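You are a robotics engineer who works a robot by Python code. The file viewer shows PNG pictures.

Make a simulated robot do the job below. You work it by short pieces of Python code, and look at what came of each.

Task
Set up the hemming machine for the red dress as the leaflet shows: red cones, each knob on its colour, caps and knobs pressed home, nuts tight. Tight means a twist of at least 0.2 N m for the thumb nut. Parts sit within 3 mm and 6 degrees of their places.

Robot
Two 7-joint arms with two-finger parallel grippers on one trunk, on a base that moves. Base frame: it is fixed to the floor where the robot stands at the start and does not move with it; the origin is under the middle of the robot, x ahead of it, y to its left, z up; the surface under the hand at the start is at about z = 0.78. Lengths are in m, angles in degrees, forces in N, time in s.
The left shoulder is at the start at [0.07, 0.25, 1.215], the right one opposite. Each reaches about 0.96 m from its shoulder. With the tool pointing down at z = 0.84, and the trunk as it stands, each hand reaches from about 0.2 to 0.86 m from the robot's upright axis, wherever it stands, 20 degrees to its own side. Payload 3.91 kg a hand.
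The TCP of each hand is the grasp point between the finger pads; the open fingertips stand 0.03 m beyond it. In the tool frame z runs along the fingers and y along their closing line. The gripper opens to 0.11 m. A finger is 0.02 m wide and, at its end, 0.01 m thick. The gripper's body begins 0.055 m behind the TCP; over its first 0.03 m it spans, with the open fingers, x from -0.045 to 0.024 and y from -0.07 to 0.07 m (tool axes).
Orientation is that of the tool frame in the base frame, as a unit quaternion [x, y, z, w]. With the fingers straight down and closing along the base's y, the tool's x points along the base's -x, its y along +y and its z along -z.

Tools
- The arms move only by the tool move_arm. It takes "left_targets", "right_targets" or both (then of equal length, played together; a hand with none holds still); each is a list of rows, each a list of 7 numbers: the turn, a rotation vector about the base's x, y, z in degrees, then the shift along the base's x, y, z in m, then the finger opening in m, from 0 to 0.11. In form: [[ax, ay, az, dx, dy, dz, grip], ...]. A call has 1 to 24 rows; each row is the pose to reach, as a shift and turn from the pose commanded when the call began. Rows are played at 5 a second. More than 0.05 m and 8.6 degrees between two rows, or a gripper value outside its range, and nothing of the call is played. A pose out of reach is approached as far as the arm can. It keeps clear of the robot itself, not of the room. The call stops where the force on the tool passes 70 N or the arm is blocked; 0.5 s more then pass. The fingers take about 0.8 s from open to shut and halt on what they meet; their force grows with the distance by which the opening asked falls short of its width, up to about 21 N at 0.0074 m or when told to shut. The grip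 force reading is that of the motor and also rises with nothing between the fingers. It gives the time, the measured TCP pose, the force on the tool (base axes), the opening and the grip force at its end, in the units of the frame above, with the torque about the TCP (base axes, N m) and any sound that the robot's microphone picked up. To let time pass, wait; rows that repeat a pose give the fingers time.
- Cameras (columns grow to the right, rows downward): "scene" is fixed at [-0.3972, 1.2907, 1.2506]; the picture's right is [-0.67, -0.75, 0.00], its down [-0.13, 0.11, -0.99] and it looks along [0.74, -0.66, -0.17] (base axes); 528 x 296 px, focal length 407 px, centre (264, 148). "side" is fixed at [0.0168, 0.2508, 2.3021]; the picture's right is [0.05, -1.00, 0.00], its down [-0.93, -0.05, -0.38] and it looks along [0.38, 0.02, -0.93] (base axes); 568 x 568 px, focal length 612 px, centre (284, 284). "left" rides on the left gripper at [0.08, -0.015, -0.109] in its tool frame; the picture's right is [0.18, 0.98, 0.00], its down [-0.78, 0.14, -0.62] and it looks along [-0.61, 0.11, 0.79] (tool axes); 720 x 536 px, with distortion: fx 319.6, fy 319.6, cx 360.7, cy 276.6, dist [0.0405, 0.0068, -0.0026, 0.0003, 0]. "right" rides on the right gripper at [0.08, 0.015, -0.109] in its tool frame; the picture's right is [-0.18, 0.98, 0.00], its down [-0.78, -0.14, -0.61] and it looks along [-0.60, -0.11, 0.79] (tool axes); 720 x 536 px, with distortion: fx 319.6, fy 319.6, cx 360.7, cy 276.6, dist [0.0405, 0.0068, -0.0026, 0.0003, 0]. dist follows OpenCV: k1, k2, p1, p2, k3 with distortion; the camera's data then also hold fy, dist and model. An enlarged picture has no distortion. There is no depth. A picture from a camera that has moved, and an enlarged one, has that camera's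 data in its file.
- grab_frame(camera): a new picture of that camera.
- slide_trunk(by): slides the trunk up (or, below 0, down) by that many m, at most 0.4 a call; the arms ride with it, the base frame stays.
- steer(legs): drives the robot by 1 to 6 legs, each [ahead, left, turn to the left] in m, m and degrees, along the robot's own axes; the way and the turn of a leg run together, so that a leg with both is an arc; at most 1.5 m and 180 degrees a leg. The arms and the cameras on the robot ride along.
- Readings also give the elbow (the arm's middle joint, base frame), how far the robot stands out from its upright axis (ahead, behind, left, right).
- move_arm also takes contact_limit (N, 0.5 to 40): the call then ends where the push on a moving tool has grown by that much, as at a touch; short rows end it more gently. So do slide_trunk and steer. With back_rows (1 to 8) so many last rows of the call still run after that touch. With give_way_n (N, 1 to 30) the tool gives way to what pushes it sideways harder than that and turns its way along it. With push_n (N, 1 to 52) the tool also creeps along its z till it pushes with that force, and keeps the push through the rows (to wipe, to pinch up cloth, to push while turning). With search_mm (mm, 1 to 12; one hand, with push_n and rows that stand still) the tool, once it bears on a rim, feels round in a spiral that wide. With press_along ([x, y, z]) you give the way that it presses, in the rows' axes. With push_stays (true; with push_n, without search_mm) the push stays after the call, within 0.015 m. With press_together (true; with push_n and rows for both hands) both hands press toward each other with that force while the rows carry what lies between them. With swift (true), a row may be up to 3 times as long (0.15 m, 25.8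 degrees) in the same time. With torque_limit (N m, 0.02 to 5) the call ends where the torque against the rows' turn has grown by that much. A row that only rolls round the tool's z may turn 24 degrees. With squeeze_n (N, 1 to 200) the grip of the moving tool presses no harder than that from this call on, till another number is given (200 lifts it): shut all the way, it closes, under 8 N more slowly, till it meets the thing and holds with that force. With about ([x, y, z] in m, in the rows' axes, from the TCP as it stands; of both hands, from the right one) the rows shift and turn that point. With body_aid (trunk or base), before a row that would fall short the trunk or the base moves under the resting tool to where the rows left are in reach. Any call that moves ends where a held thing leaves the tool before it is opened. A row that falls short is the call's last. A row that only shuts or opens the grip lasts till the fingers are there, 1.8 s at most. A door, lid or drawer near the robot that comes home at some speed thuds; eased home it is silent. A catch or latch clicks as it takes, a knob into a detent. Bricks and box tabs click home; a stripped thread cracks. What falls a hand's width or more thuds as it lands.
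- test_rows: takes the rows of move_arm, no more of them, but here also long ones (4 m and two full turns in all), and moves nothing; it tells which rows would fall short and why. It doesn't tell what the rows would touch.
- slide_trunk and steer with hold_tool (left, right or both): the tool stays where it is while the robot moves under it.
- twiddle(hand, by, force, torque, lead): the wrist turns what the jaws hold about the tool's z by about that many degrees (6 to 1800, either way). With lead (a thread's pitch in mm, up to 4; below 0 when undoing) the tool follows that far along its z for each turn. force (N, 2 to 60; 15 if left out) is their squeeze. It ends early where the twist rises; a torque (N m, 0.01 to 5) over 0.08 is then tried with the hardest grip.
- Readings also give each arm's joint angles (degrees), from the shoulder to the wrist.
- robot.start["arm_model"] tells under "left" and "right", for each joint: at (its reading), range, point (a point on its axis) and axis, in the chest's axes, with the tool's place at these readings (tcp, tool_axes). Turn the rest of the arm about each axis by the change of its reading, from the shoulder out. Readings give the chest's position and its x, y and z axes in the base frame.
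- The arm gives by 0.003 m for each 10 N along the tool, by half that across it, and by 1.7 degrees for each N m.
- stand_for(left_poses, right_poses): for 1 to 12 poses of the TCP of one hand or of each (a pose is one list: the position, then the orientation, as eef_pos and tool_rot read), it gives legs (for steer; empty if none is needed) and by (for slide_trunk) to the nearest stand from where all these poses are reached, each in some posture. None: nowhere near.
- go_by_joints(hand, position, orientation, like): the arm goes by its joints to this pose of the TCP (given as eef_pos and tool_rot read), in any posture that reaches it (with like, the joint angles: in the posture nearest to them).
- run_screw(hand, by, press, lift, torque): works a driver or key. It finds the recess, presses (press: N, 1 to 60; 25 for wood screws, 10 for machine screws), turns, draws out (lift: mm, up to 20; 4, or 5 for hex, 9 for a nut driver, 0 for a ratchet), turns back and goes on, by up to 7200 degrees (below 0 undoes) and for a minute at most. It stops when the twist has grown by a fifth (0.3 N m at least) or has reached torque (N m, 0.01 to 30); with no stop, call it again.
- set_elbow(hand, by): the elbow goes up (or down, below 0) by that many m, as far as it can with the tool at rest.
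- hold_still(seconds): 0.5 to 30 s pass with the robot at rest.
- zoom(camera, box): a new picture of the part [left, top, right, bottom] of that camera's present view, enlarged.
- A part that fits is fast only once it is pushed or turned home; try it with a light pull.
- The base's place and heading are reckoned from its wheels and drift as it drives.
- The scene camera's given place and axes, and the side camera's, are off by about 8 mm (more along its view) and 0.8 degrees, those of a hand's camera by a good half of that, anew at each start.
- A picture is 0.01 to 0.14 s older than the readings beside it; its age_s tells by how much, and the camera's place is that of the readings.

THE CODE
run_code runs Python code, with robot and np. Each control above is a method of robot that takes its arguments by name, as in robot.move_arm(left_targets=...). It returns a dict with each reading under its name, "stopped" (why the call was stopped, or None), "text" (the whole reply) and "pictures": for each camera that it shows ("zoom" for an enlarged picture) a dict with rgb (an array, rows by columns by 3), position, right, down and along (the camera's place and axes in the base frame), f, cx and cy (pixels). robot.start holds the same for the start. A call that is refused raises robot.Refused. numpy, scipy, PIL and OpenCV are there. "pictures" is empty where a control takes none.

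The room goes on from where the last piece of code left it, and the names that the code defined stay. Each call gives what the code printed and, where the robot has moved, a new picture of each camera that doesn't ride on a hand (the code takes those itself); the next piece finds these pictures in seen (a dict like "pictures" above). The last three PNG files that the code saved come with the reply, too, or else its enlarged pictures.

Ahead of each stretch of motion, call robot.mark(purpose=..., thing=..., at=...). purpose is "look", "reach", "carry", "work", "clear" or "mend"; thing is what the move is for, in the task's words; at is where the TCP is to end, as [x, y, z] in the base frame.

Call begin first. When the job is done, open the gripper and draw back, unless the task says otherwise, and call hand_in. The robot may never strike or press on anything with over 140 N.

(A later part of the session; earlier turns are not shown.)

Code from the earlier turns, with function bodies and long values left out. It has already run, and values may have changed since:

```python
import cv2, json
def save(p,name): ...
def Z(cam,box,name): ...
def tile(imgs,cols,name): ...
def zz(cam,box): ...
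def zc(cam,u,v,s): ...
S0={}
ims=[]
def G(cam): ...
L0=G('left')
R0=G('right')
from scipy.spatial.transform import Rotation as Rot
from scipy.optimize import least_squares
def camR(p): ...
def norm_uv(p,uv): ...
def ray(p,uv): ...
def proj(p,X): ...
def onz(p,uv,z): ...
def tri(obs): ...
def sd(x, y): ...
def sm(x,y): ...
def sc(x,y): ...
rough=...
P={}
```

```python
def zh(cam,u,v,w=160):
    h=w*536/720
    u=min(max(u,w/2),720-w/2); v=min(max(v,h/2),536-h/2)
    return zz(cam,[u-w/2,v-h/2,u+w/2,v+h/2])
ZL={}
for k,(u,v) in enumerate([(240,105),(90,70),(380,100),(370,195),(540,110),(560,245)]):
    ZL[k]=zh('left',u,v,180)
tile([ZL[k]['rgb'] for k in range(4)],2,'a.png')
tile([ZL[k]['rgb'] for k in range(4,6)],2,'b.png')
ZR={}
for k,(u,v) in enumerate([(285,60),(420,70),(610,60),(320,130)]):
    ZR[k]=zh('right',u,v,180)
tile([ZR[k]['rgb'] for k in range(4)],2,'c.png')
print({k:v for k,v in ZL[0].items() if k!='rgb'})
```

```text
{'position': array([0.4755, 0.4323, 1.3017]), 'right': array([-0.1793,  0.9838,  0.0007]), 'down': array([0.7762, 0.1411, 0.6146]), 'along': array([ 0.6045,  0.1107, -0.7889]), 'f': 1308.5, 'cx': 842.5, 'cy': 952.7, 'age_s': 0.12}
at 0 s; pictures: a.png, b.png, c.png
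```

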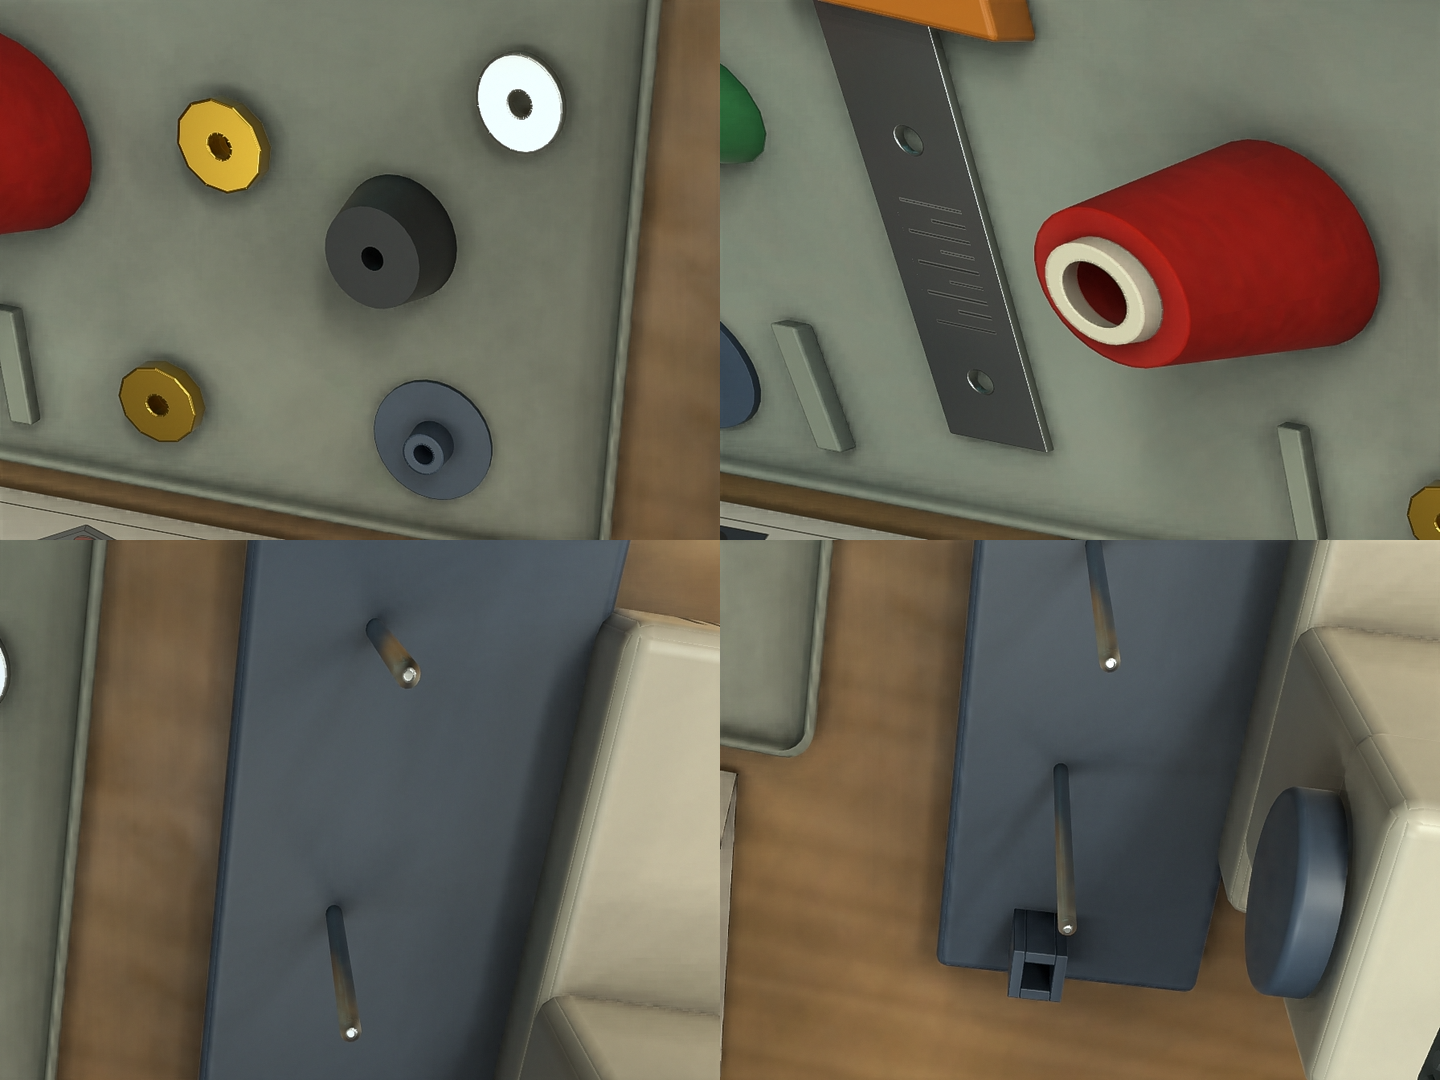

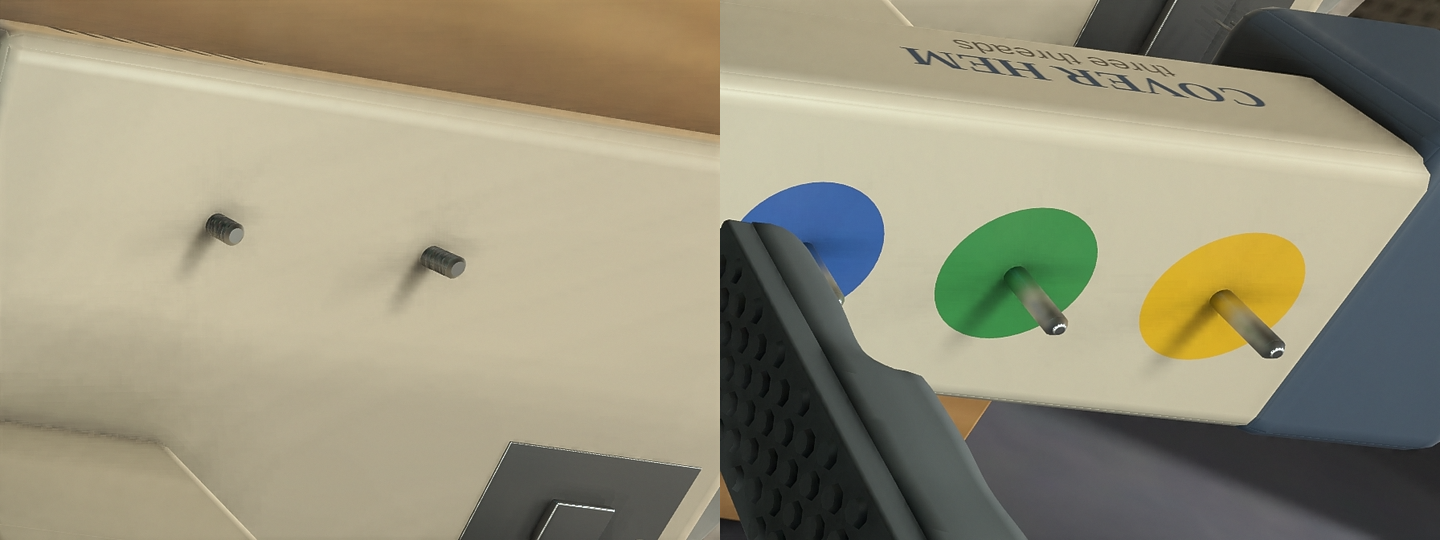

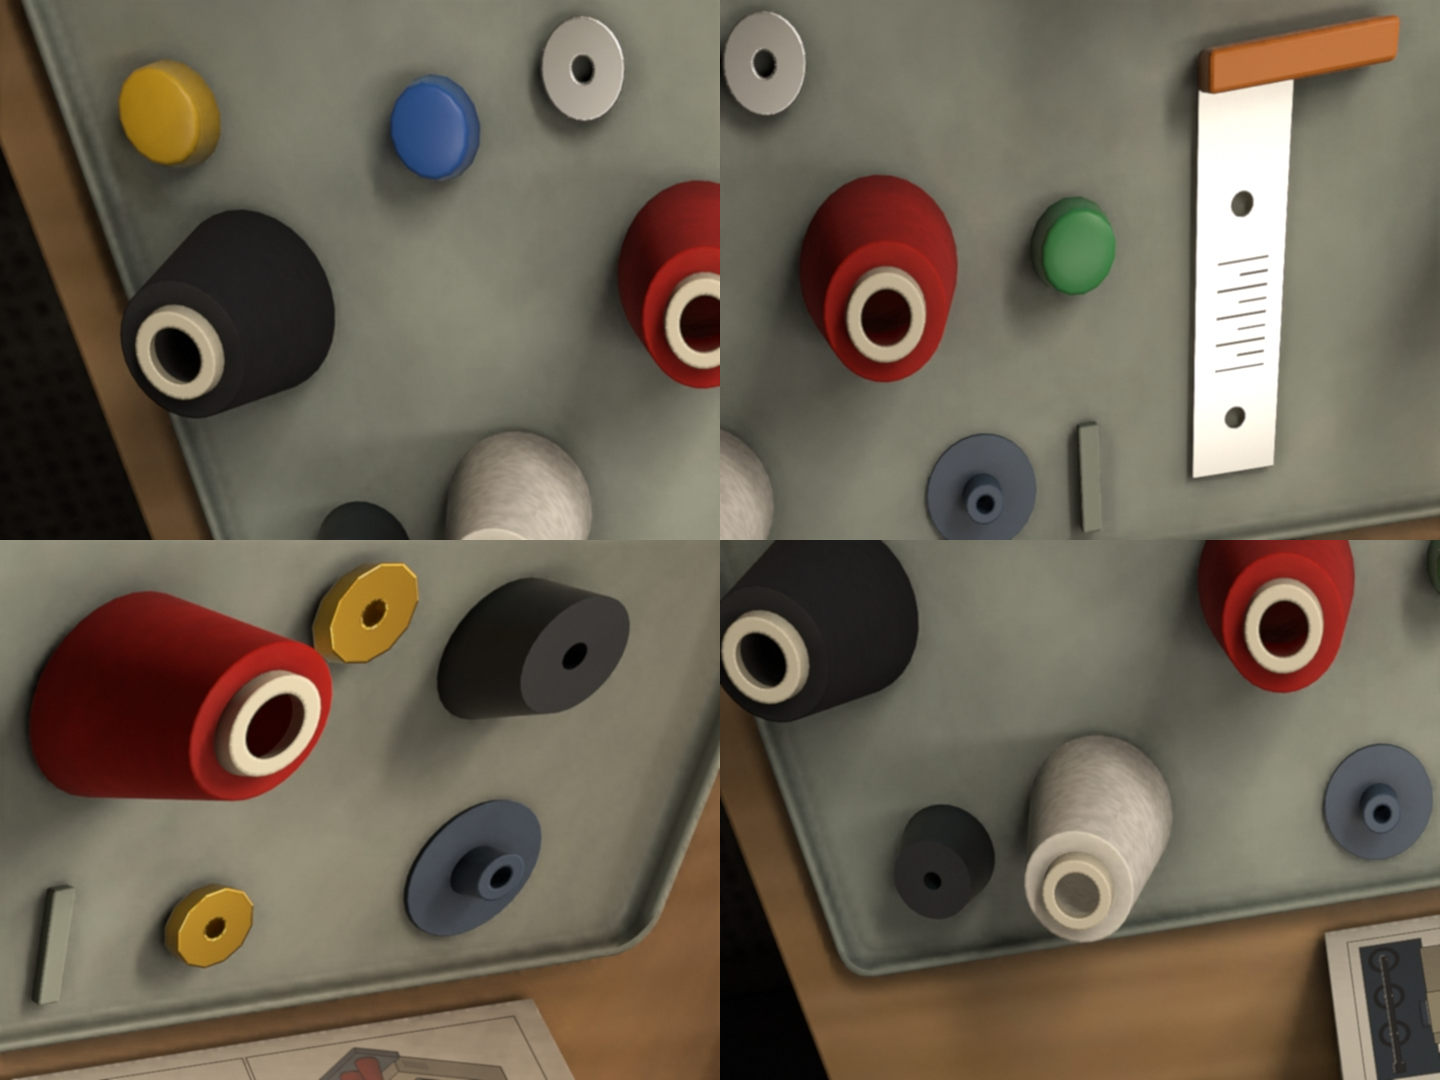

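```python
def zl(x,y,off=0):
    k=off+int(x//720)+2*int(y//540); return (ZL[k],(x%720,y%540))
def zr(x,y):
    k=int(x//720)+2*int(y//540); return (ZR[k],(x%720,y%540))
print(ZL[0]['rgb'].shape,S0[20]['rgb'].shape)
OBS=[]
def add(name,cam,pu,s=1.5): OBS.append((name,cam,{k:v for k,v in pu[0].items() if k!='rgb'},np.array(pu[1],float),s))
for n,xy in dict(capA=(197,101),holA=(212.5,230),discA=(112,352),nutA=(413,113),nutB=(334,296),coneA=(518,203),coneB=(1196.5,228),coneC=(823.5,493),capB=(1023.5,150),capC=(1461,926),holB=(1506,148),holC=(1264.5,852),discB=(1221.5,455),discC=(993.5,810.5),kG=(932,305),kB=(1352,432),kY=(1561,487),g1=(792.5,174),g2=(788.5,322),coneK=(1595,294),coneW=(1392,88),gc1=(758.5,131),gc2=(829,136)).items(): add(n,'side',sd(*xy))
for n,xy in dict(pin1=(838,839),pin2=(850,372),pin3=(861,184),pY=(193,130),pG=(348,130),st2=(505,541),bY=(213,158.5),pin1b=(878,943),pin2b=(887,489),pin3b=(897,312),np1=(68,443),np2=(232,443.5)).items(): add(n,'side',sm(*xy))
for n,xy in dict(capA=(872,346),holA=(963,340),discA=(970,420),nutA=(983,322),nutB=(107,719),coneB=(662,614),coneC=(678,672),capB=(303,604),capC=(966,754),holC=(869,745),discB=(762,764),kG=(587,751),kB=(797,730),kY=(891,713),pin1=(901,135),pin2=(791,107),pin3=(691,81),pY=(227,17),bY=(229,68.5),bG=(333,50),bB=(431,34),st1=(414,384),st2=(586,409),pin1b=(843,463),np1=(120,462),np2=(254,423.5)).items(): add(n,'scene',sc(*xy),2)
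for n,xy in dict(capA=(423.5,454),holA=(372,258),discA=(519.5,103.5),nutA=(157,404.5),nutB=(219.5,146.5),coneA=(1095,293),g1=(980,381),g2=(908,140),gc1=(1052,451),gc2=(951,433),pin1=(409.5,676),pin2=(351.5,1033),pin3=(1068,929),pin1b=(373,626),pin2b=(334,912),pin3b=(1060.5,769)).items(): add(n,'left',zl(*xy))
for n,xy in dict(st2=(236,236),st1=(458,269),pY=(1277,352),pG=(1060,329),bY=(1221,297),bG=(1015,273),np2=(511,442),np1=(700,468)).items(): add(n,'left',zl(*xy,4))
for n,xy in dict(discB=(582.5,68.5),kB=(430,130),kY=(160,115),coneK=(175,355),coneB=(886,317.5),kG=(1078.5,254),g2=(1242,203),g1=(1235,417),capB=(985,504),gc1=(1273,465),gc2=(1193,478),coneA=(274.5,725),nutB=(374,613),holA=(574.5,656),capA=(501,876.5),nutA=(215,927.5),holB=(932.5,880.5),coneW=(1075.5,895.5)).items(): add(n,'right',zr(*xy))
CAMS=['side','scene','left','right']
CAL={c:np.zeros(6) for c in CAMS}
def corr(p,cam,cal=None):
    c=(cal or CAL)[cam]; R=camR(p); R2=R@Rot.from_rotvec(c[:3]).as_matrix()
    q=dict(p); q['position']=np.array(p['position'])+R@c[3:]; q['right'],q['down'],q['along']=R2.T; return q
SAME=[['capA','capB','capC'],['holA','holB','holC'],['discA','discB','discC'],['nutA','nutB'],['coneA','coneB','coneC','coneK','coneW'],['kG','kB','kY'],['g1','g2','gc1','gc2'],['pin1','pin2','pin3'],['pin1b','pin2b','pin3b'],['pY','pG','pB'],['bY','bG','bB'],['st1','st2'],['np1','np2']]
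VERT=[('pin1','pin1b'),('pin2','pin2b'),('pin3','pin3b'),('pY','bY'),('pG','bG'),('pB','bB')]
EXTRA=[]
def BA(verbose=True):
    global CAL
    names=sorted({o[0] for o in OBS}); ix={n:i for i,n in enumerate(names)}
    for n in names:
        if n not in P:
            ob=[(corr(o[2],o[1]),o[3]) for o in OBS if o[0]==n]
            P[n]=tri(ob)[0] if len(ob)>1 else onz(ob[0][0],ob[0][1],0.8)
    x0=np.concatenate([CAL[c] for c in CAMS]+[P[n] for n in names])
    Rn=np.array([camR(o[2]) for o in OBS]); On=np.array([o[2]['position'] for o in OBS]); ci=np.array([CAMS.index(o[1]) for o in OBS]); pi=np.array([ix[o[0]] for o in OBS])
    un=np.array([norm_uv(o[2],o[3])[0] for o in OBS]); w=np.array([o[2]['f']/o[4] for o in OBS])
    def reproj(x):
        C=x[:24].reshape(4,6); X=x[24:].reshape(-1,3)
        c=np.einsum('ni,nij->nj',X[pi]-On,Rn)-C[ci,3:]
        dR=Rot.from_rotvec(C[:,:3]).as_matrix()[ci]
        c=np.einsum('ni,nij->nj',c,dR)
        return (c[:,:2]/c[:,2:]-un),c[:,2]
    def f(x):
        C=x[:24].reshape(4,6); X=x[24:].reshape(-1,3)
        r=[(reproj(x)[0]*w[:,None]).ravel()]
        for i,c in enumerate(CAMS):
            s=1 if i<2 else .55
            r.append(C[i,:3]/np.radians(.8*s*.7)); r.append(C[i,3:]/(np.array([.006,.006,.012])*s))
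        for g in SAME:
            g=[ix[n] for n in g if n in ix]
            if len(g)>1: r.append((X[g,2]-X[g,2].mean())/.0004)
        for a,b in VERT:
            if a in ix and b in ix: r.append((X[ix[a],:2]-X[ix[b],:2])/.0003)
        for fn in EXTRA: r.append(np.atleast_1d(fn(lambda n:X[ix[n]])))
        r.append((x[24:]-x0[24:])/1.0)
        return np.concatenate(r)
    s=least_squares(f,x0,loss='soft_l1',f_scale=2,x_scale=1e-3)
    for i,c in enumerate(CAMS): CAL[c]=s.x[6*i:6*i+6]
    for n in names: P[n]=s.x[24+3*ix[n]:27+3*ix[n]]
    e,d=reproj(s.x); cov=np.linalg.inv(s.jac.T@s.jac); sg=np.sqrt(np.diag(cov))
    if verbose:
        for i,c in enumerate(CAMS): print(c,np.degrees(CAL[c][:3]).round(2),(CAL[c][3:]*1000).round(1),'+-',np.degrees(sg[6*i:6*i+3]).round(2),(sg[6*i+3:6*i+6]*1000).round(1))
        for n in names: print(n,P[n],(sg[24+3*ix[n]:27+3*ix[n]]*1000).round(1),[(OBS[j][1][:2],round(float(np.linalg.norm(e[j])*d[j]*1000),1)) for j in range(len(OBS)) if OBS[j][0]==n])
BA()
```

```text
(540, 720, 3) (296, 528, 3)
side [ 0.12 -0.31  0.4 ] [ 5.7  0.  -1. ] +- [0.16 0.15 0.16] [3.9 3.8 6.6]
scene [ 0.81 -0.34  0.07] [ 2.8 -0.6  2.6] +- [0.18 0.18 0.13] [4.6 4.5 8. ]
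left [-0.35  0.04  0.47] [2.3 0.6 1.9] +- [0.15 0.14 0.15] [2.6 2.3 4. ]
right [-0.74  0.17  0.14] [ 0.  -0.1  0.7] +- [0.24 0.18 0.17] [2.8 2.5 4.2]
bB [0.6365 0.6044 1.0023] [6.6 5.  4.2] [('sc', 0.0)]
bG [0.6328 0.6649 1.0023] [3.6 3.6 4.2] [('sc', 0.8), ('le', 0.2)]
bY [0.6302 0.7252 1.0024] [3.6 3.8 4.2] [('si', 0.2), ('sc', 0.2), ('le', 0.0)]
capA [0.6578 0.3104 0.7991] [3.8 2.7 5.3] [('si', 0.0), ('sc', 0.7), ('le', 0.2), ('ri', 0.3)]
capB [ 0.6501 -0.0442  0.7992] [4.1 3.1 5.3] [('si', 0.1), ('sc', 0.1), ('ri', 0.1)]
capC [ 0.4009 -0.194   0.7992] [3.7 3.7 5.3] [('si', 0.2), ('sc', 1.3)]
coneA [0.579  0.1705 0.8885] [3.5 2.6 4.7] [('si', 0.6), ('le', 0.3), ('ri', 0.2)]
coneB [ 0.5665 -0.0727  0.8883] [3.7 3.1 4.8] [('si', 0.4), ('sc', 1.0), ('ri', 0.2)]
coneC [0.4593 0.0576 0.8884] [3.4 2.7 4.8] [('si', 0.1), ('sc', 0.5)]
coneK [ 0.5453 -0.2342  0.8883] [3.8 3.8 4.8] [('si', 0.7), ('ri', 0.4)]
coneW [ 0.633  -0.1566  0.8884] [4.  3.5 4.8] [('si', 0.2), ('ri', 0.1)]
discA [0.541  0.3417 0.7895] [3.5 2.6 5.2] [('si', 0.1), ('sc', 0.3), ('le', 0.0)]
discB [ 0.5005 -0.1008  0.7896] [3.7 3.3 5.3] [('si', 0.2), ('sc', 0.7), ('ri', 0.2)]
discC [ 0.4586 -0.0277  0.7895] [3.6 3.1 5.3] [('si', 0.0)]
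g1 [0.6399 0.0563 0.7842] [3.9 2.9 5.3] [('si', 0.1), ('le', 0.2), ('ri', 0.3)]
g2 [0.5697 0.0584 0.7842] [3.7 2.8 5.3] [('si', 0.1), ('le', 0.2), ('ri', 0.2)]
gc1 [0.6605 0.072  0.7838] [4.  2.8 5.3] [('si', 0.7), ('le', 0.9), ('ri', 0.4)]
gc2 [0.6596 0.0399 0.7841] [4.  2.9 5.3] [('si', 0.4), ('le', 0.2), ('ri', 0.2)]
holA [0.5896 0.2995 0.8169] [3.6 2.6 5.1] [('si', 0.2), ('sc', 0.2), ('le', 0.1), ('ri', 0.1)]
holB [ 0.6379 -0.2243  0.8169] [4.2 3.9 5.2] [('si', 0.5), ('ri', 0.4)]
holC [ 0.424  -0.1095  0.817 ] [3.6 3.4 5.2] [('si', 0.2), ('sc', 1.0)]
kB [ 0.5074 -0.1536  0.8037] [3.8 3.5 5.3] [('si', 1.2), ('sc', 1.0), ('ri', 0.4)]
kG [ 0.5724 -0.0021  0.8036] [3.8 2.9 5.3] [('si', 0.9), ('sc', 1.1), ('ri', 0.6)]
kY [ 0.4874 -0.2406  0.8037] [3.9 3.9 5.3] [('si', 0.8), ('sc', 1.3), ('ri', 0.3)]
np1 [0.5661 0.8224 0.847 ] [3.7 4.3 4.8] [('si', 0.3), ('sc', 0.4), ('le', 0.0)]
np2 [0.5691 0.7525 0.847 ] [3.6 4.  4.8] [('si', 0.5), ('sc', 0.4), ('le', 0.3)]
nutA [0.6576 0.2136 0.7956] [3.9 2.7 5.2] [('si', 0.1), ('sc', 0.1), ('le', 0.1), ('ri', 0.2)]
nutB [0.5693 0.2457 0.7956] [3.6 2.6 5.2] [('si', 0.2), ('sc', 0.1), ('le', 0.2), ('ri', 0.1)]
pG [0.6328 0.6649 1.0282] [3.6 3.6 4.1] [('si', 0.1), ('le', 0.1)]
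pY [0.6302 0.7252 1.0281] [3.6 3.8 4.1] [('si', 0.2), ('sc', 0.1), ('le', 0.1)]
pin1 [0.5057 0.4728 0.9352] [3.3 2.8 4.5] [('si', 0.3), ('sc', 0.2), ('le', 0.3)]
pin1b [0.5055 0.4726 0.8048] [3.3 2.8 5. ] [('si', 0.2), ('sc', 0.5), ('le', 0.7)]
pin2 [0.591  0.4767 0.9352] [3.5 2.9 4.5] [('si', 0.3), ('sc', 0.3), ('le', 0.0)]
pin2b [0.5909 0.4767 0.8048] [3.5 2.9 5.1] [('si', 0.2), ('le', 0.2)]
pin3 [0.6762 0.4804 0.9351] [3.8 3.  4.5] [('si', 0.1), ('sc', 0.1), ('le', 0.1)]
pin3b [0.6762 0.4804 0.8048] [3.8 3.  5.1] [('si', 0.1), ('le', 0.1)]
st1 [0.5212 0.6948 0.8649] [3.5 3.7 4.7] [('sc', 0.2), ('le', 0.0)]
st2 [0.5243 0.6245 0.8648] [3.4 3.4 4.7] [('si', 0.4), ('sc', 0.1), ('le', 0.2)]
at 0 s; pictures: none, as the robot has not moved
```

```python
H0=zc('side',208,232,95); H1=zc('side',475,222,110)
tile([H0['rgb'],H1['rgb']],2,'a.png')
H2=zz('scene',[205,25,345,125]); H3=zz('scene',[216,62,304,112]); H4=zz('scene',[300,20,430,95]); H5=zz('scene',[195,150,283,200])
tile([H2['rgb'],H3['rgb'],H4['rgb'],H5['rgb']],2,'b.png')
H6=zh('left',200,260,240);H7=zh('left',510,290,240)
tile([H6['rgb'],H7['rgb']],2,'c.png')
```

```text
at 0 s; pictures: a.png, b.png, c.png
```

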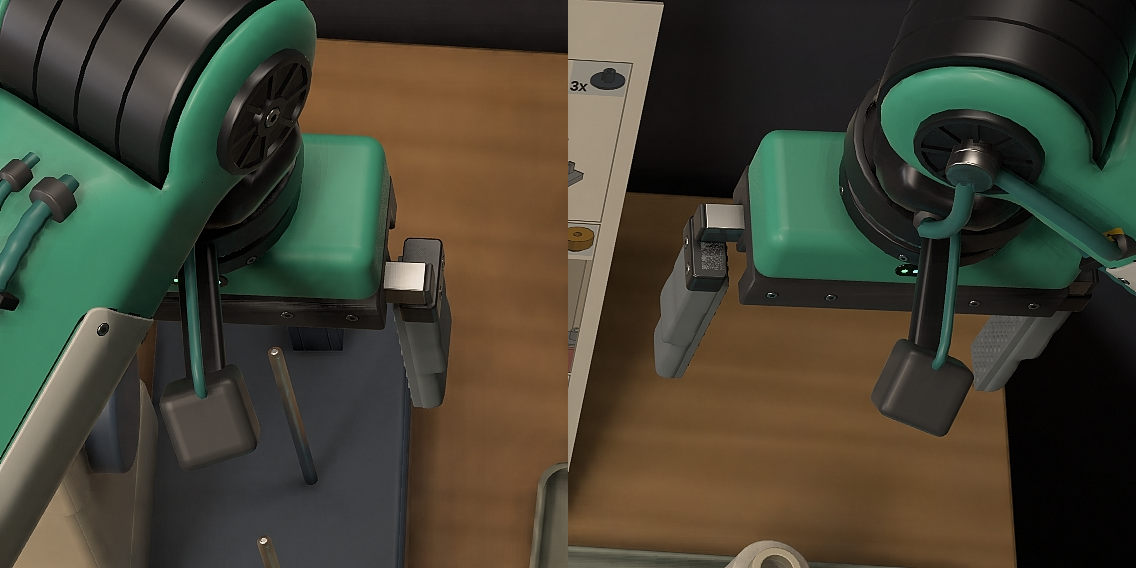

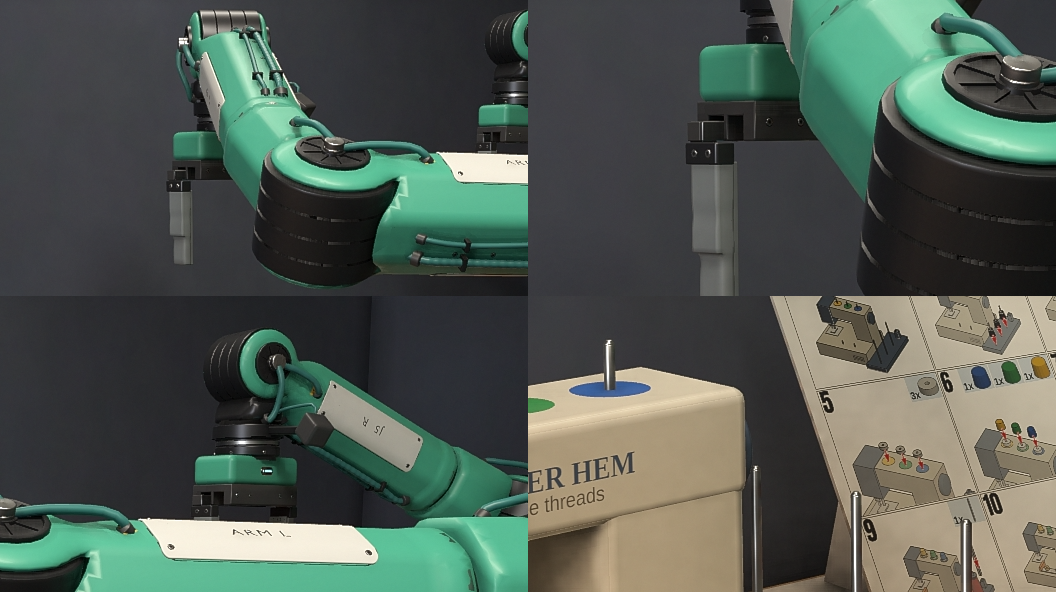

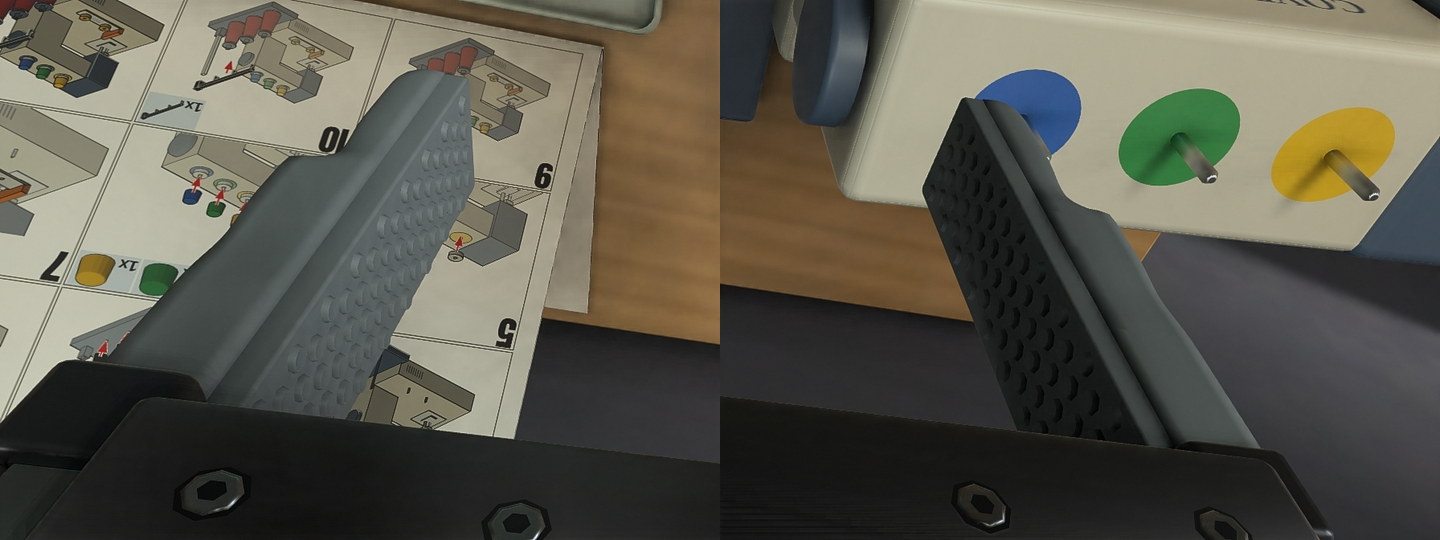

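```python
st=robot.start
def toolT(r,h='left'):
    return np.array(r[h+'_eef_pos']),Rot.from_quat(r[h+'_tool_rot']).as_matrix()
t0,Rt0=toolT(st)
for pic,uv,y in [(H6,(467,77),-.055),(H6,(474,185),-.055),(H7,(962-720,98),.055),(H7,(923-720,190),.055)]:
    for q in (pic,corr(pic,'left')):
        o,d=ray(q,uv); o=Rt0.T@(o-t0); d=Rt0.T@d
        print(o+d*(y-o[1])/d[1], o+d*(.03-o[2])/d[2],end=' | ')
    print()
print('cam in tool',Rt0.T@(L0['position']-t0))
def C(pu,cam): return (corr(pu[0],cam),pu[1])
def Oz(pu,cam,z): return onz(corr(pu[0],cam),pu[1],z)
print('body side', [Oz((H0,uv),'side',1.2455+dz) for uv,dz in [((385,328),0),((390,176),.017),((443,240),.0),((185,470),.06),((258,447),.06)]])
print('machine top', [Oz(zl(*uv,4),'left',1.002) for uv in [(1410,165),(1245,424),(720,98)]],Oz((H7,(845-720,198)),'left',1.0),Oz(zl(1395,822),'left',1.0))
print('wheel',tri([C(zl(1285,792),'left'),C(sm(715,305),'side')]), Oz(zl(1275,893),'left',.95),Oz(zl(1246,900),'left',.97),Oz(sm(723,230),'side',.97))
print('socket',[Oz(zl(*uv),'left',.835) for uv in [(1011,954),(1066,956),(1062,1001),(1008,996),(1024,962),(1054,963),(1052,991),(1021,990)]])
print('socket foot',[Oz(zl(*uv),'left',.8048) for uv in [(1014,909),(1062,912)]],[Oz(sm(*uv),'side',.8048) for uv in [(879,182),(929,183)]])
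print('plate',[Oz(zl(*uv),'left',.803) for uv in [(938,964),(1194,990)]],[Oz(sm(*uv),'side',.803) for uv in [(703,1022),(977,1022)]])
print('mast',[Oz(sd(*uv),'side',.794) for uv in [(107,459),(105,482),(669,493),(668,516)]])
print('arm',[Oz(sd(*uv),'side',.82) for uv in [(247,853),(244,876),(864,914),(863,938),(866,906),(914,909),(913,953),(863,950)]])
print('fence',[Oz(sd(*uv),'side',.80) for uv in [(684,379),(683,404),(827,388),(826,413)]])
```

```text
[ 0.0136 -0.055   0.0164] [ 0.0067 -0.0593  0.03  ] | [ 0.0071 -0.055   0.0271] [ 0.0057 -0.0559  0.03  ] | 
[-0.0042 -0.055   0.017 ] [-0.0126 -0.0591  0.03  ] | [-0.0118 -0.055   0.0273] [-0.0136 -0.0558  0.03  ] | 
[0.0051 0.055  0.034 ] [0.0071 0.0531 0.03  ] | [0.006  0.055  0.0281] [0.005  0.0559 0.03  ] | 
[-0.0142  0.055   0.0333] [-0.0121  0.0534  0.03  ] | [-0.0126  0.055   0.0276] [-0.0142  0.0562  0.03  ] | 
cam in tool [ 0.0784 -0.0151 -0.1112]
body side [array([0.5365, 0.3923, 1.2455]), array([0.5827, 0.3929, 1.2625]), array([0.5691, 0.3761, 1.2455]), array([0.4571, 0.4398, 1.3055]), array([0.4656, 0.4187, 1.3055])]
machine top [array([0.5849, 0.7488, 1.002 ]), array([0.6707, 0.7605, 1.002 ]), array([0.5976, 0.566 , 1.002 ])] [0.6815 0.5533 1.    ] [0.597  0.5476 1.    ]
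wheel (array([0.6165, 0.534 , 0.941 ]), [0.6, 0.6]) [0.6452 0.5383 0.95  ] [0.6392 0.5248 0.97  ] [0.6364 0.528  0.97  ]
socket [array([0.7465, 0.4718, 0.835 ]), array([0.7435, 0.4945, 0.835 ]), array([0.7655, 0.4969, 0.835 ]), array([0.7669, 0.4738, 0.835 ]), array([0.7493, 0.4778, 0.835 ]), array([0.7477, 0.4902, 0.835 ]), array([0.7613, 0.4918, 0.835 ]), array([0.7631, 0.4788, 0.835 ])]
socket foot [array([0.7417, 0.4719, 0.8048]), array([0.7396, 0.4927, 0.8048])] [array([0.7404, 0.4946, 0.8048]), array([0.7409, 0.4717, 0.8048])]
plate [array([0.7756, 0.443 , 0.803 ]), array([0.7694, 0.5592, 0.803 ])] [array([0.4671, 0.5446, 0.803 ]), array([0.4725, 0.4274, 0.803 ])]
mast [array([0.4905, 0.3404, 0.794 ]), array([0.4801, 0.3407, 0.794 ]), array([0.4857, 0.1112, 0.794 ]), array([0.4754, 0.1115, 0.794 ])]
arm [array([0.4176, 0.2762, 0.82  ]), array([0.4077, 0.277 , 0.82  ]), array([0.4029, 0.0324, 0.82  ]), array([0.3927, 0.0329, 0.82  ]), array([0.4063, 0.0315, 0.82  ]), array([0.406 , 0.0117, 0.82  ]), array([0.3874, 0.0124, 0.82  ]), array([0.3877, 0.033 , 0.82  ])]
fence [array([0.5355, 0.1056, 0.8   ]), array([0.5241, 0.106 , 0.8   ]), array([0.5343, 0.0439, 0.8   ]), array([0.5229, 0.0444, 0.8   ])]
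at 0 s; pictures: none, as the robot has not moved
```

```python
print('leaflet',tri([C((Z0:=zz('side',[255,150,445,275]),(27,119)),'side'),(corr(zz('scene',[110,120,440,290]),'scene'),(193,36))]),
 Oz((Z0,(22,422)),'side',.78),Oz((Z0,(489,452)),'side',.78))
R_DOWN=Rot.from_quat([0,1,0,0])
def RZ(psi,tilt=0):  # yaw psi from the start orientation; tilt about tool y (+ = fingers swing to the camera's side)
    return Rot.from_euler('z',psi,degrees=True)*R_DOWN*Rot.from_euler('y',tilt,degrees=True)
AM=robot.start['arm_model']
def FK(q,h='left',r=None):
    r=r or LAST; m=AM[h]; R=np.eye(3); t=np.zeros(3); pts=[]
    for i in range(7):
        a=np.array(m['axis'][i]); a=a/np.linalg.norm(a); p=np.array(m['point'][i]); pts.append(R@p+t)
        Ri=Rot.from_rotvec(a*np.radians(q[i]-m['at'][i])).as_matrix(); t=R@(p-Ri@p)+t; R=R@Ri
    Cx=np.array(r['chest axes']).T; c=np.array(r['chest position'])
    return c+Cx@(R@np.array(m['tcp'])+t), Cx@R@np.array(m['tool_axes']).T, [c+Cx@p for p in pts]
def IK(pos,R,q0,h='left'):
    rg=np.array(AM[h]['range']); q0=np.clip(q0,rg[:,0]+.01,rg[:,1]-.01)
    def f(q):
        p,M,_=FK(q,h); return np.r_[(p-pos)*1000,np.degrees((Rot.from_matrix(M)*R.inv()).as_rotvec())*3,(q-q0)*.02]
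    s=least_squares(f,q0,bounds=(rg[:,0],rg[:,1])); return s.x,np.linalg.norm(s.fun[:6])
LAST=robot.start
for n,dz in [('holA',.02),('holB',.02),('holC',.02),('capC',.015),('kY',.015),('pin1',.12),('pin3',.12),('pin3',-.05),('pY',.05),('st1',.02)]:
  for psi in (90,0):
    q,e=IK(P[n]+[0,0,dz],RZ(psi),np.array(LAST['left_joint angles'])+[0,0,0,0,0,0,psi])
    print(n,psi,q.round(0),round(e,1),FK(q)[2][3].round(2))
for n in ['holB','kY']:
    d=P[n]+[0,0,.02]-t0
    print(robot.test_rows(left_targets=[[0,0,90,0.03,-.15,-.25,.055],[0,0,90,*d,.055]],right_targets=[[0,-20,0,-.04,0,.175,.11]]*2)['text'])
```

```text
leaflet (array([0.8562, 0.3469, 1.0589]), [5.6, 5.6]) [0.7111 0.3495 0.78  ] [ 0.7001 -0.0759  0.78  ]
holA 90 [ 61.  49. -78.  94.  71. -82. 134.] 0.0 [0.31 0.54 1.09]
holA 0 [ 61.  49. -78.  94.  71. -82.  44.] 0.0 [0.31 0.54 1.09]
holB 90 [ 72. -23. -90.  32.  75. -78. 146.] 7.6 [0.41 0.08 1.1 ]
holB 0 [ 72. -23. -90.  32.  75. -78.  56.] 7.6 [0.41 0.08 1.1 ]
holC 90 [  45.    2.  -73.   98.   46. -106.  172.] 0.0 [0.36 0.24 0.94]
holC 0 [ 57.   4. -85.  98.  58. -96.  90.] 0.0 [0.41 0.26 1.  ]
capC 90 [  42.  -10.  -75.   86.   39. -104.  172.] 0.0 [0.34 0.16 0.93]
capC 0 [ 56.  -8. -88.  86.  55. -94.  92.] 0.0 [0.4  0.18 0.99]
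kY 90 [ 62. -16. -88.  64.  61. -87. 170.] 0.0 [0.41 0.12 1.04]
kY 0 [ 62. -16. -88.  64.  61. -87.  80.] 0.0 [0.41 0.12 1.04]
pin1 90 [ 78.  77. -71. 107.  89. -97. 119.] 0.0 [0.18 0.64 1.2 ]
pin1 0 [ 78.  77. -71. 107.  89. -97.  29.] 0.0 [0.18 0.64 1.2 ]
pin3 90 [  82.   54.  -72.   72.   82. -100.  106.] 0.0 [0.32 0.56 1.19]
pin3 0 [  82.   54.  -72.   72.   82. -100.   16.] 0.0 [0.32 0.56 1.19]
pin3 90 [ 68.  52. -75.  68.  79. -83. 105.] 0.0 [0.32 0.55 1.12]
pin3 0 [ 68.  52. -75.  68.  79. -83.  15.] 0.0 [0.32 0.55 1.12]
pY 90 [ 88.  59. -74.  41.  78. -99.  70.] 0.0 [0.29 0.58 1.21]
pY 0 [ 88.  59. -74.  41.  78. -99. -20.] 0.0 [0.29 0.58 1.21]
st1 90 [ 64.  77. -78.  72.  89. -75.  84.] 0.0 [0.17 0.64 1.17]
st1 0 [ 64.  77. -78.  72.  89. -75.  -6.] 0.0 [0.17 0.64 1.17]
left hand would fall short: row 2 (row 2: joint 2 at its end (1 is at the shoulder); short by 0.012 m and 0.0 degrees; the last pose is in reach with the trunk moved by -0.1 m; with body_aid the robot looks for a place from which the rows are in reach)
every row is in reach
at 0 s; pictures: scene, side, 053_zoom.png, 054_zoom.png
```

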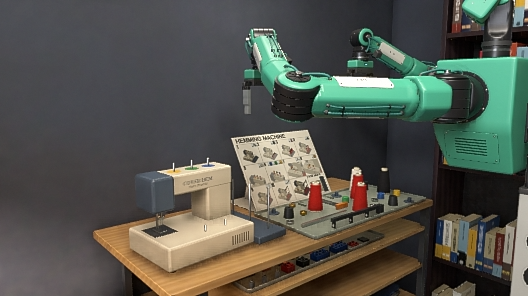

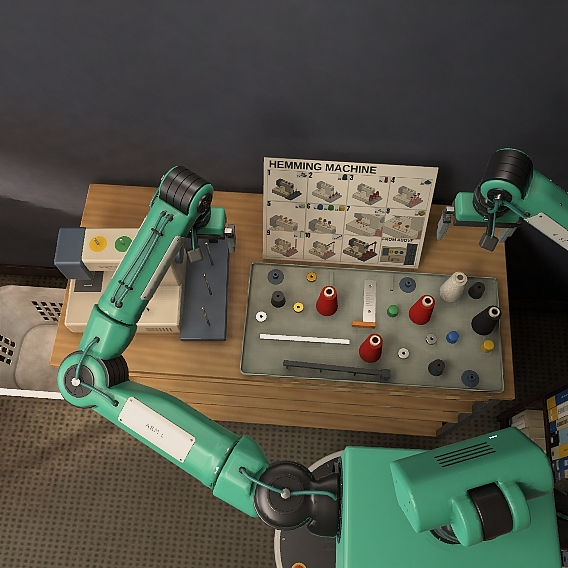

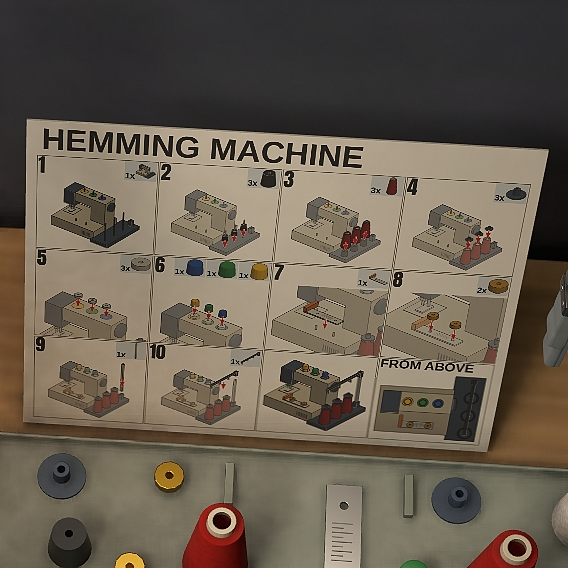

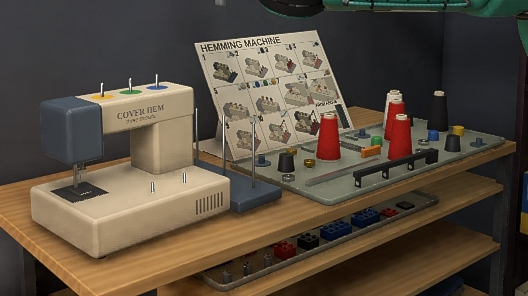

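```python
import os,glob
def T(pos,psi,dz,via=None):
    d=np.array(pos)+[0,0,dz]-t0
    rows=[[0,0,psi,0.03,-.15,-.15,.055],[0,0,psi,*d,.055]]
    return robot.test_rows(left_targets=rows)['text'][:150]
for dz in (.04,.06,.08,.1):
    print(dz)
    for nm,pos,psi in [('holB',[.642,-.228,.83],90),('holBup',[.642,-.228,.96],90),('kY',[.487,-.24,.81],45),('pY',[.63,.725,1.085],45),('mastTop',[.72,.483,1.11],90),('cone',[.506,.473,1.08],90)]:
        print('  ',nm,T(pos,psi,dz))
```

```text
0.04
   holB left hand would fall short: row 2 (row 2: joint 2 at its end (1 is at the shoulder); short by 0.011 m and 0.0 degrees; the last pose is in reach with 
   holBup left hand would fall short: row 2 (row 2: the arm would meet the other arm; short by 0.247 m and 0.0 degrees; the last pose is in reach with the trunk
   kY every row is in reach
   pY every row is in reach
   mastTop every row is in reach
   cone every row is in reach
0.06
   holB left hand would fall short: row 2 (row 2: joint 2 at its end (1 is at the shoulder); short by 0.007 m and 0.0 degrees; no clear posture reaches the la
   holBup left hand would fall short: row 2 (row 2: the arm would meet the other arm; short by 0.251 m and 0.0 degrees; the last pose is in reach with the trunk
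   kY every row is in reach
   pY every row is in reach
   mastTop every row is in reach
   cone every row is in reach
0.08
   holB left hand would fall short: row 2 (row 2: joint 2 at its end (1 is at the shoulder); short by 0.005 m and 0.0 degrees; the last pose is in reach with 
   holBup left hand would fall short: row 2 (row 2: the arm would meet the other arm; short by 0.252 m and 0.0 degrees; no clear posture reaches the last pose f
   kY every row is in reach
   pY every row is in reach
   mastTop every row is in reach
   cone every row is in reach
0.1
   holB every row is in reach
   holBup left hand would fall short: row 2 (row 2: the arm would meet the other arm; short by 0.253 m and 0.0 degrees; the last pose is in reach with the trunk
   kY every row is in reach
   pY every row is in reach
   mastTop every row is in reach
   cone every row is in reach
at 0 s; pictures: scene, side
```

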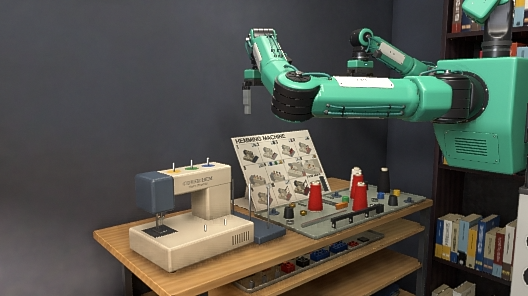

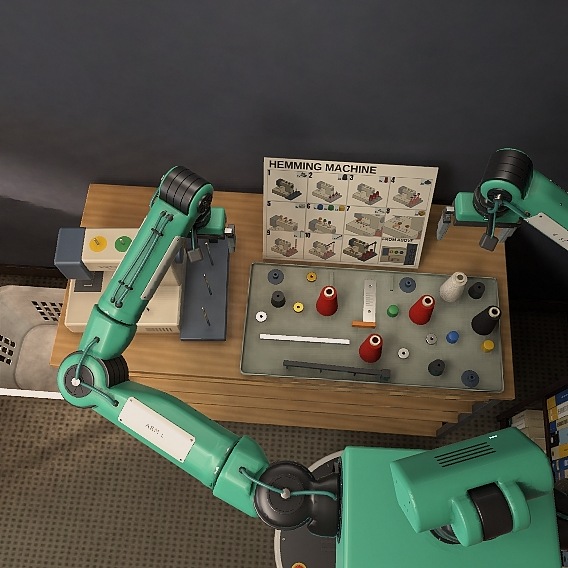

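```python
B0=zz('side',[440,340,568,468]); B1=zz('scene',[380,100,528,296]); B2=zz('right',[0,0,300,223])
save(B0,'a.png');save(B1,'b.png');save(B2,'c.png')
print(robot.stand_for(left_poses=[[.642,-.228,.83,*RZ(90).as_quat()],[.642,-.228,.97,*RZ(90).as_quat()],[.63,.725,1.085,*RZ(45).as_quat()],[.72,.483,1.11,*RZ(90).as_quat()]])['text'])
```

```text
legs: [[0.0, 0.0, -30.0]]
by: 0.0
at 0 s; pictures: scene, side, a.png, b.png, c.png
```

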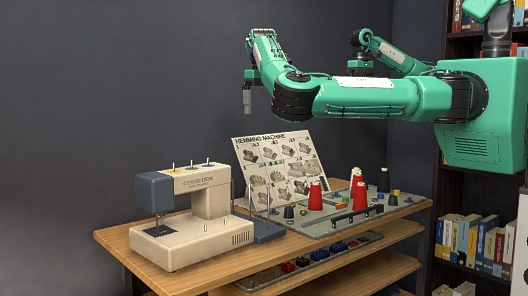

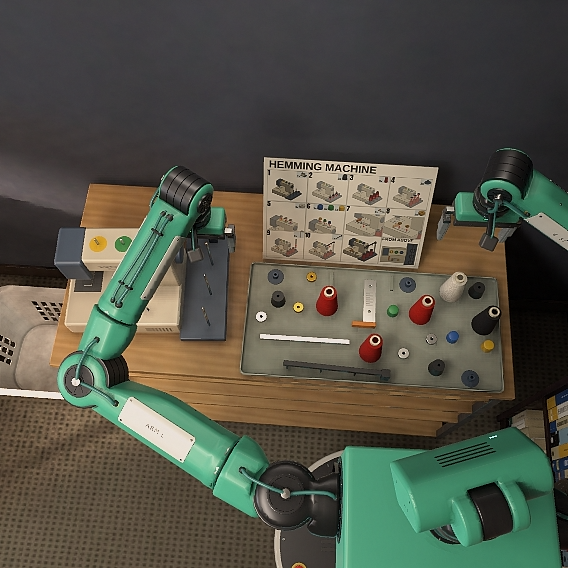

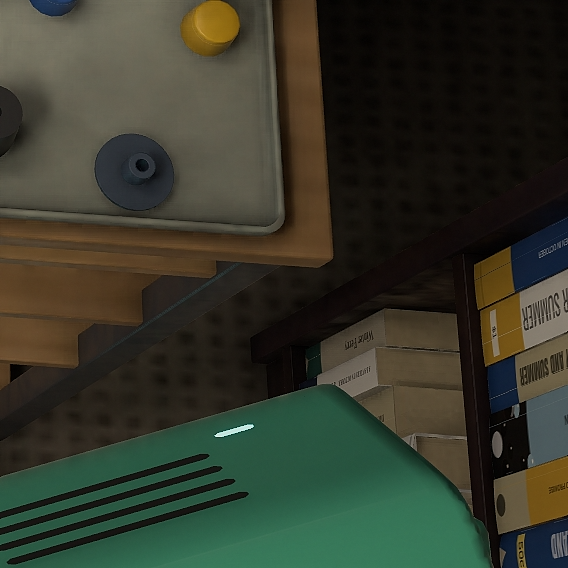

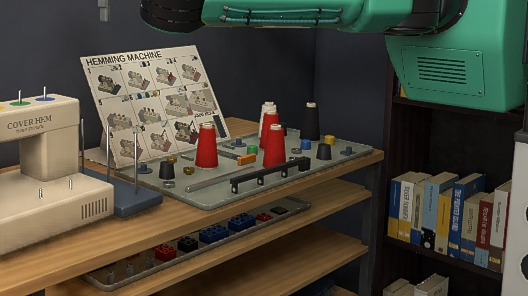

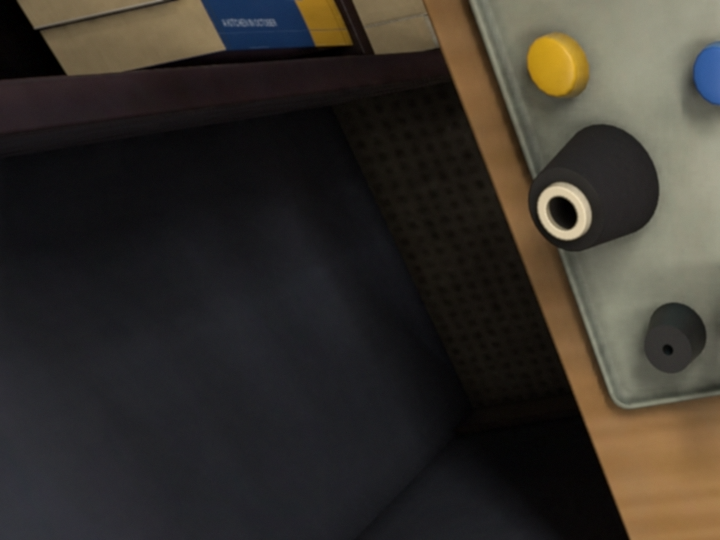

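```python
print(Oz((B0,(252,362)),'side',0),Oz((B0,(252,338)),'side',0))
print(tri([C((B0,(462,255)),'side'),C((B1,(388,238)),'scene')]), tri([C((B0,(462,255)),'side'),C((B2,(362,55)),'right')]))
for ang in (-6,-8,-10):
    r=dict(LAST); Rz=Rot.from_euler('z',ang,degrees=True).as_matrix()
    r['chest axes']=(Rz@np.array(LAST['chest axes']).T).T; r['chest position']=Rz@np.array(LAST['chest position'])
    keep=LAST; LAST=r
    print(ang,'right elbow',FK(keep['right_joint angles'],'right')[2][3])
    for n,dz,psi in [('holB',.02,90),('holB',.16,90),('holC',.02,60),('pY',.05,45),('pin1',.14,90)]:
        q,e=IK(P[n]+[0,0,dz],RZ(psi),np.array(keep['left_joint angles'])+[0,0,0,0,0,0,psi])
        print('  ',n,psi,q.round(0),round(e,1),FK(q)[2][3].round(2))
    LAST=keep
```

```text
[ 0.4414 -0.5083  0.    ] [ 0.4615 -0.51    0.    ]
(array([ 0.4351, -0.5166,  0.4393]), [5.5, 5.5]) (array([ 0.4406, -0.5155,  0.4396]), [1.1, 1.1])
-6 right elbow [ 0.3967 -0.4391  1.2692]
   holB 90 [ 70. -14. -84.  40.  69. -82. 151.] 0.0 [0.44 0.08 1.09]
   holB 90 [ 80. -11. -80.  50.  75. -93. 156.] 0.0 [0.47 0.1  1.15]
   holC 60 [ 56.  10. -83. 102.  57. -97. 154.] 0.0 [0.43 0.26 0.99]
   pY 45 [  86.   70.  -72.   47.   79. -100.   27.] 0.0 [0.29 0.59 1.21]
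   pin1 90 [ 81.  87. -73. 110.  92. -98. 119.] 0.0 [0.18 0.63 1.21]
-8 right elbow [ 0.3811 -0.4527  1.2692]
   holB 90 [ 70. -11. -84.  44.  69. -83. 153.] 0.0 [0.45 0.09 1.08]
   holB 90 [ 80.  -8. -79.  53.  75. -93. 158.] 0.0 [0.48 0.11 1.15]
   holC 60 [ 55.  13. -82. 104.  57. -97. 155.] 0.0 [0.44 0.26 0.99]
   pY 45 [  85.   73.  -72.   49.   80. -100.   27.] 0.0 [0.29 0.59 1.21]
   pin1 90 [ 82.  91. -74. 111.  93. -97. 119.] 0.0 [0.17 0.63 1.22]
-10 right elbow [ 0.3651 -0.4657  1.2692]
   holB 90 [ 69.  -7. -83.  47.  68. -83. 155.] 0.0 [0.47 0.1  1.08]
   holB 90 [ 80.  -5. -79.  56.  75. -94. 159.] 0.0 [0.49 0.11 1.15]
   holC 60 [ 55.  15. -82. 105.  57. -97. 156.] 0.0 [0.45 0.26 0.99]
   pY 45 [ 85.  77. -71.  50.  80. -99.  27.] 0.0 [0.29 0.59 1.21]
   pin1 90 [ 83.  94. -75. 112.  93. -97. 118.] 0.0 [0.17 0.63 1.22]
at 0 s; pictures: none, as the robot has not moved
```

```python
def rowto(pos,R,grip,r=None,h='left'):
    p,M=toolT(r or LAST,h); return [*np.degrees((R*Rot.from_matrix(M).inv()).as_rotvec()),*(np.array(pos)-p),grip]
rr=[0,-25,0,.17,0,.14,.11]
for psi,tl in [(-40,-6),(-40,-9),(0,-9),(0,-12),(90,9),(90,12),(45,0)]:
    R=RZ(psi,tl); z=R.as_matrix()[:,2]
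    for ex in (0,.012):
        tip=np.array([.638,-.224,.805])+ex*np.array([.77,-.64,0])
        rows=[rowto([.56,.2,1.0],RZ(psi),.05),rowto(tip-.03*z+[0,0,.13],R,.05),rowto(tip-.03*z,R,.05)]
        print(psi,tl,z.round(2),ex,robot.test_rows(left_targets=rows,right_targets=[rr]*3)['text'][:130])
pr,Mr=toolT(LAST,'right')
q=np.array(LAST['right_joint angles'])
for s in np.linspace(0,1,5):
    q,e=IK(pr+s*np.array(rr[3:6]),Rot.from_rotvec(np.radians(rr[:3])*s)*Rot.from_matrix(Mr),q,'right'); print(q.round(0),round(e,1),FK(q,'right')[2][3].round(3))
print('wall',Oz((B2,(470,410)),'right',0.08))
```

```text
-40 -6 [ 0.08 -0.07 -0.99] 0 every row is in reach
-40 -6 [ 0.08 -0.07 -0.99] 0.012 left hand would fall short: row 3 (row 3: joint 2 at its end (1 is at the shoulder); short by 0.011 m and 0.0 degrees; the last po
-40 -9 [ 0.12 -0.1  -0.99] 0 every row is in reach
-40 -9 [ 0.12 -0.1  -0.99] 0.012 every row is in reach
0 -9 [ 0.16  0.   -0.99] 0 every row is in reach
0 -9 [ 0.16  0.   -0.99] 0.012 left hand would fall short: row 3 (row 3: joint 2 at its end (1 is at the shoulder); short by 0.022 m and 0.0 degrees; the last po
0 -12 [ 0.21  0.   -0.98] 0 every row is in reach
0 -12 [ 0.21  0.   -0.98] 0.012 every row is in reach
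90 9 [-0.   -0.16 -0.99] 0 every row is in reach
90 9 [-0.   -0.16 -0.99] 0.012 every row is in reach
90 12 [-0.   -0.21 -0.98] 0 every row is in reach
90 12 [-0.   -0.21 -0.98] 0.012 every row is in reach
45 0 [ 0.  0. -1.] 0 left hand would fall short: row 3 (row 3: joint 2 at its end (1 is at the shoulder); short by 0.063 m and 0.0 degrees; the last po
45 0 [ 0.  0. -1.] 0.012 left hand would fall short: row 2, 3 (row 2: joint 2 at its end (1 is at the shoulder); short by 0.007 m and 0.0 degrees; no clear
[  97.   24.  -68.   90.  -83.  115. -111.] 0.0 [ 0.441 -0.393  1.27 ]
[ 101.   21.  -69.   82.  -88.  114. -118.] 0.0 [ 0.442 -0.378  1.296]
[ 105.   19.  -70.   74.  -94.  111. -125.] 0.0 [ 0.441 -0.36   1.321]
[ 108.   15.  -71.   65.  -99.  107. -132.] 0.0 [ 0.44  -0.338  1.344]
[ 112.   11.  -73.   54. -103.  101. -139.] 0.0 [ 0.437 -0.31   1.366]
wall [ 0.8655 -0.7776  0.08  ]
at 0 s; pictures: scene, side
```

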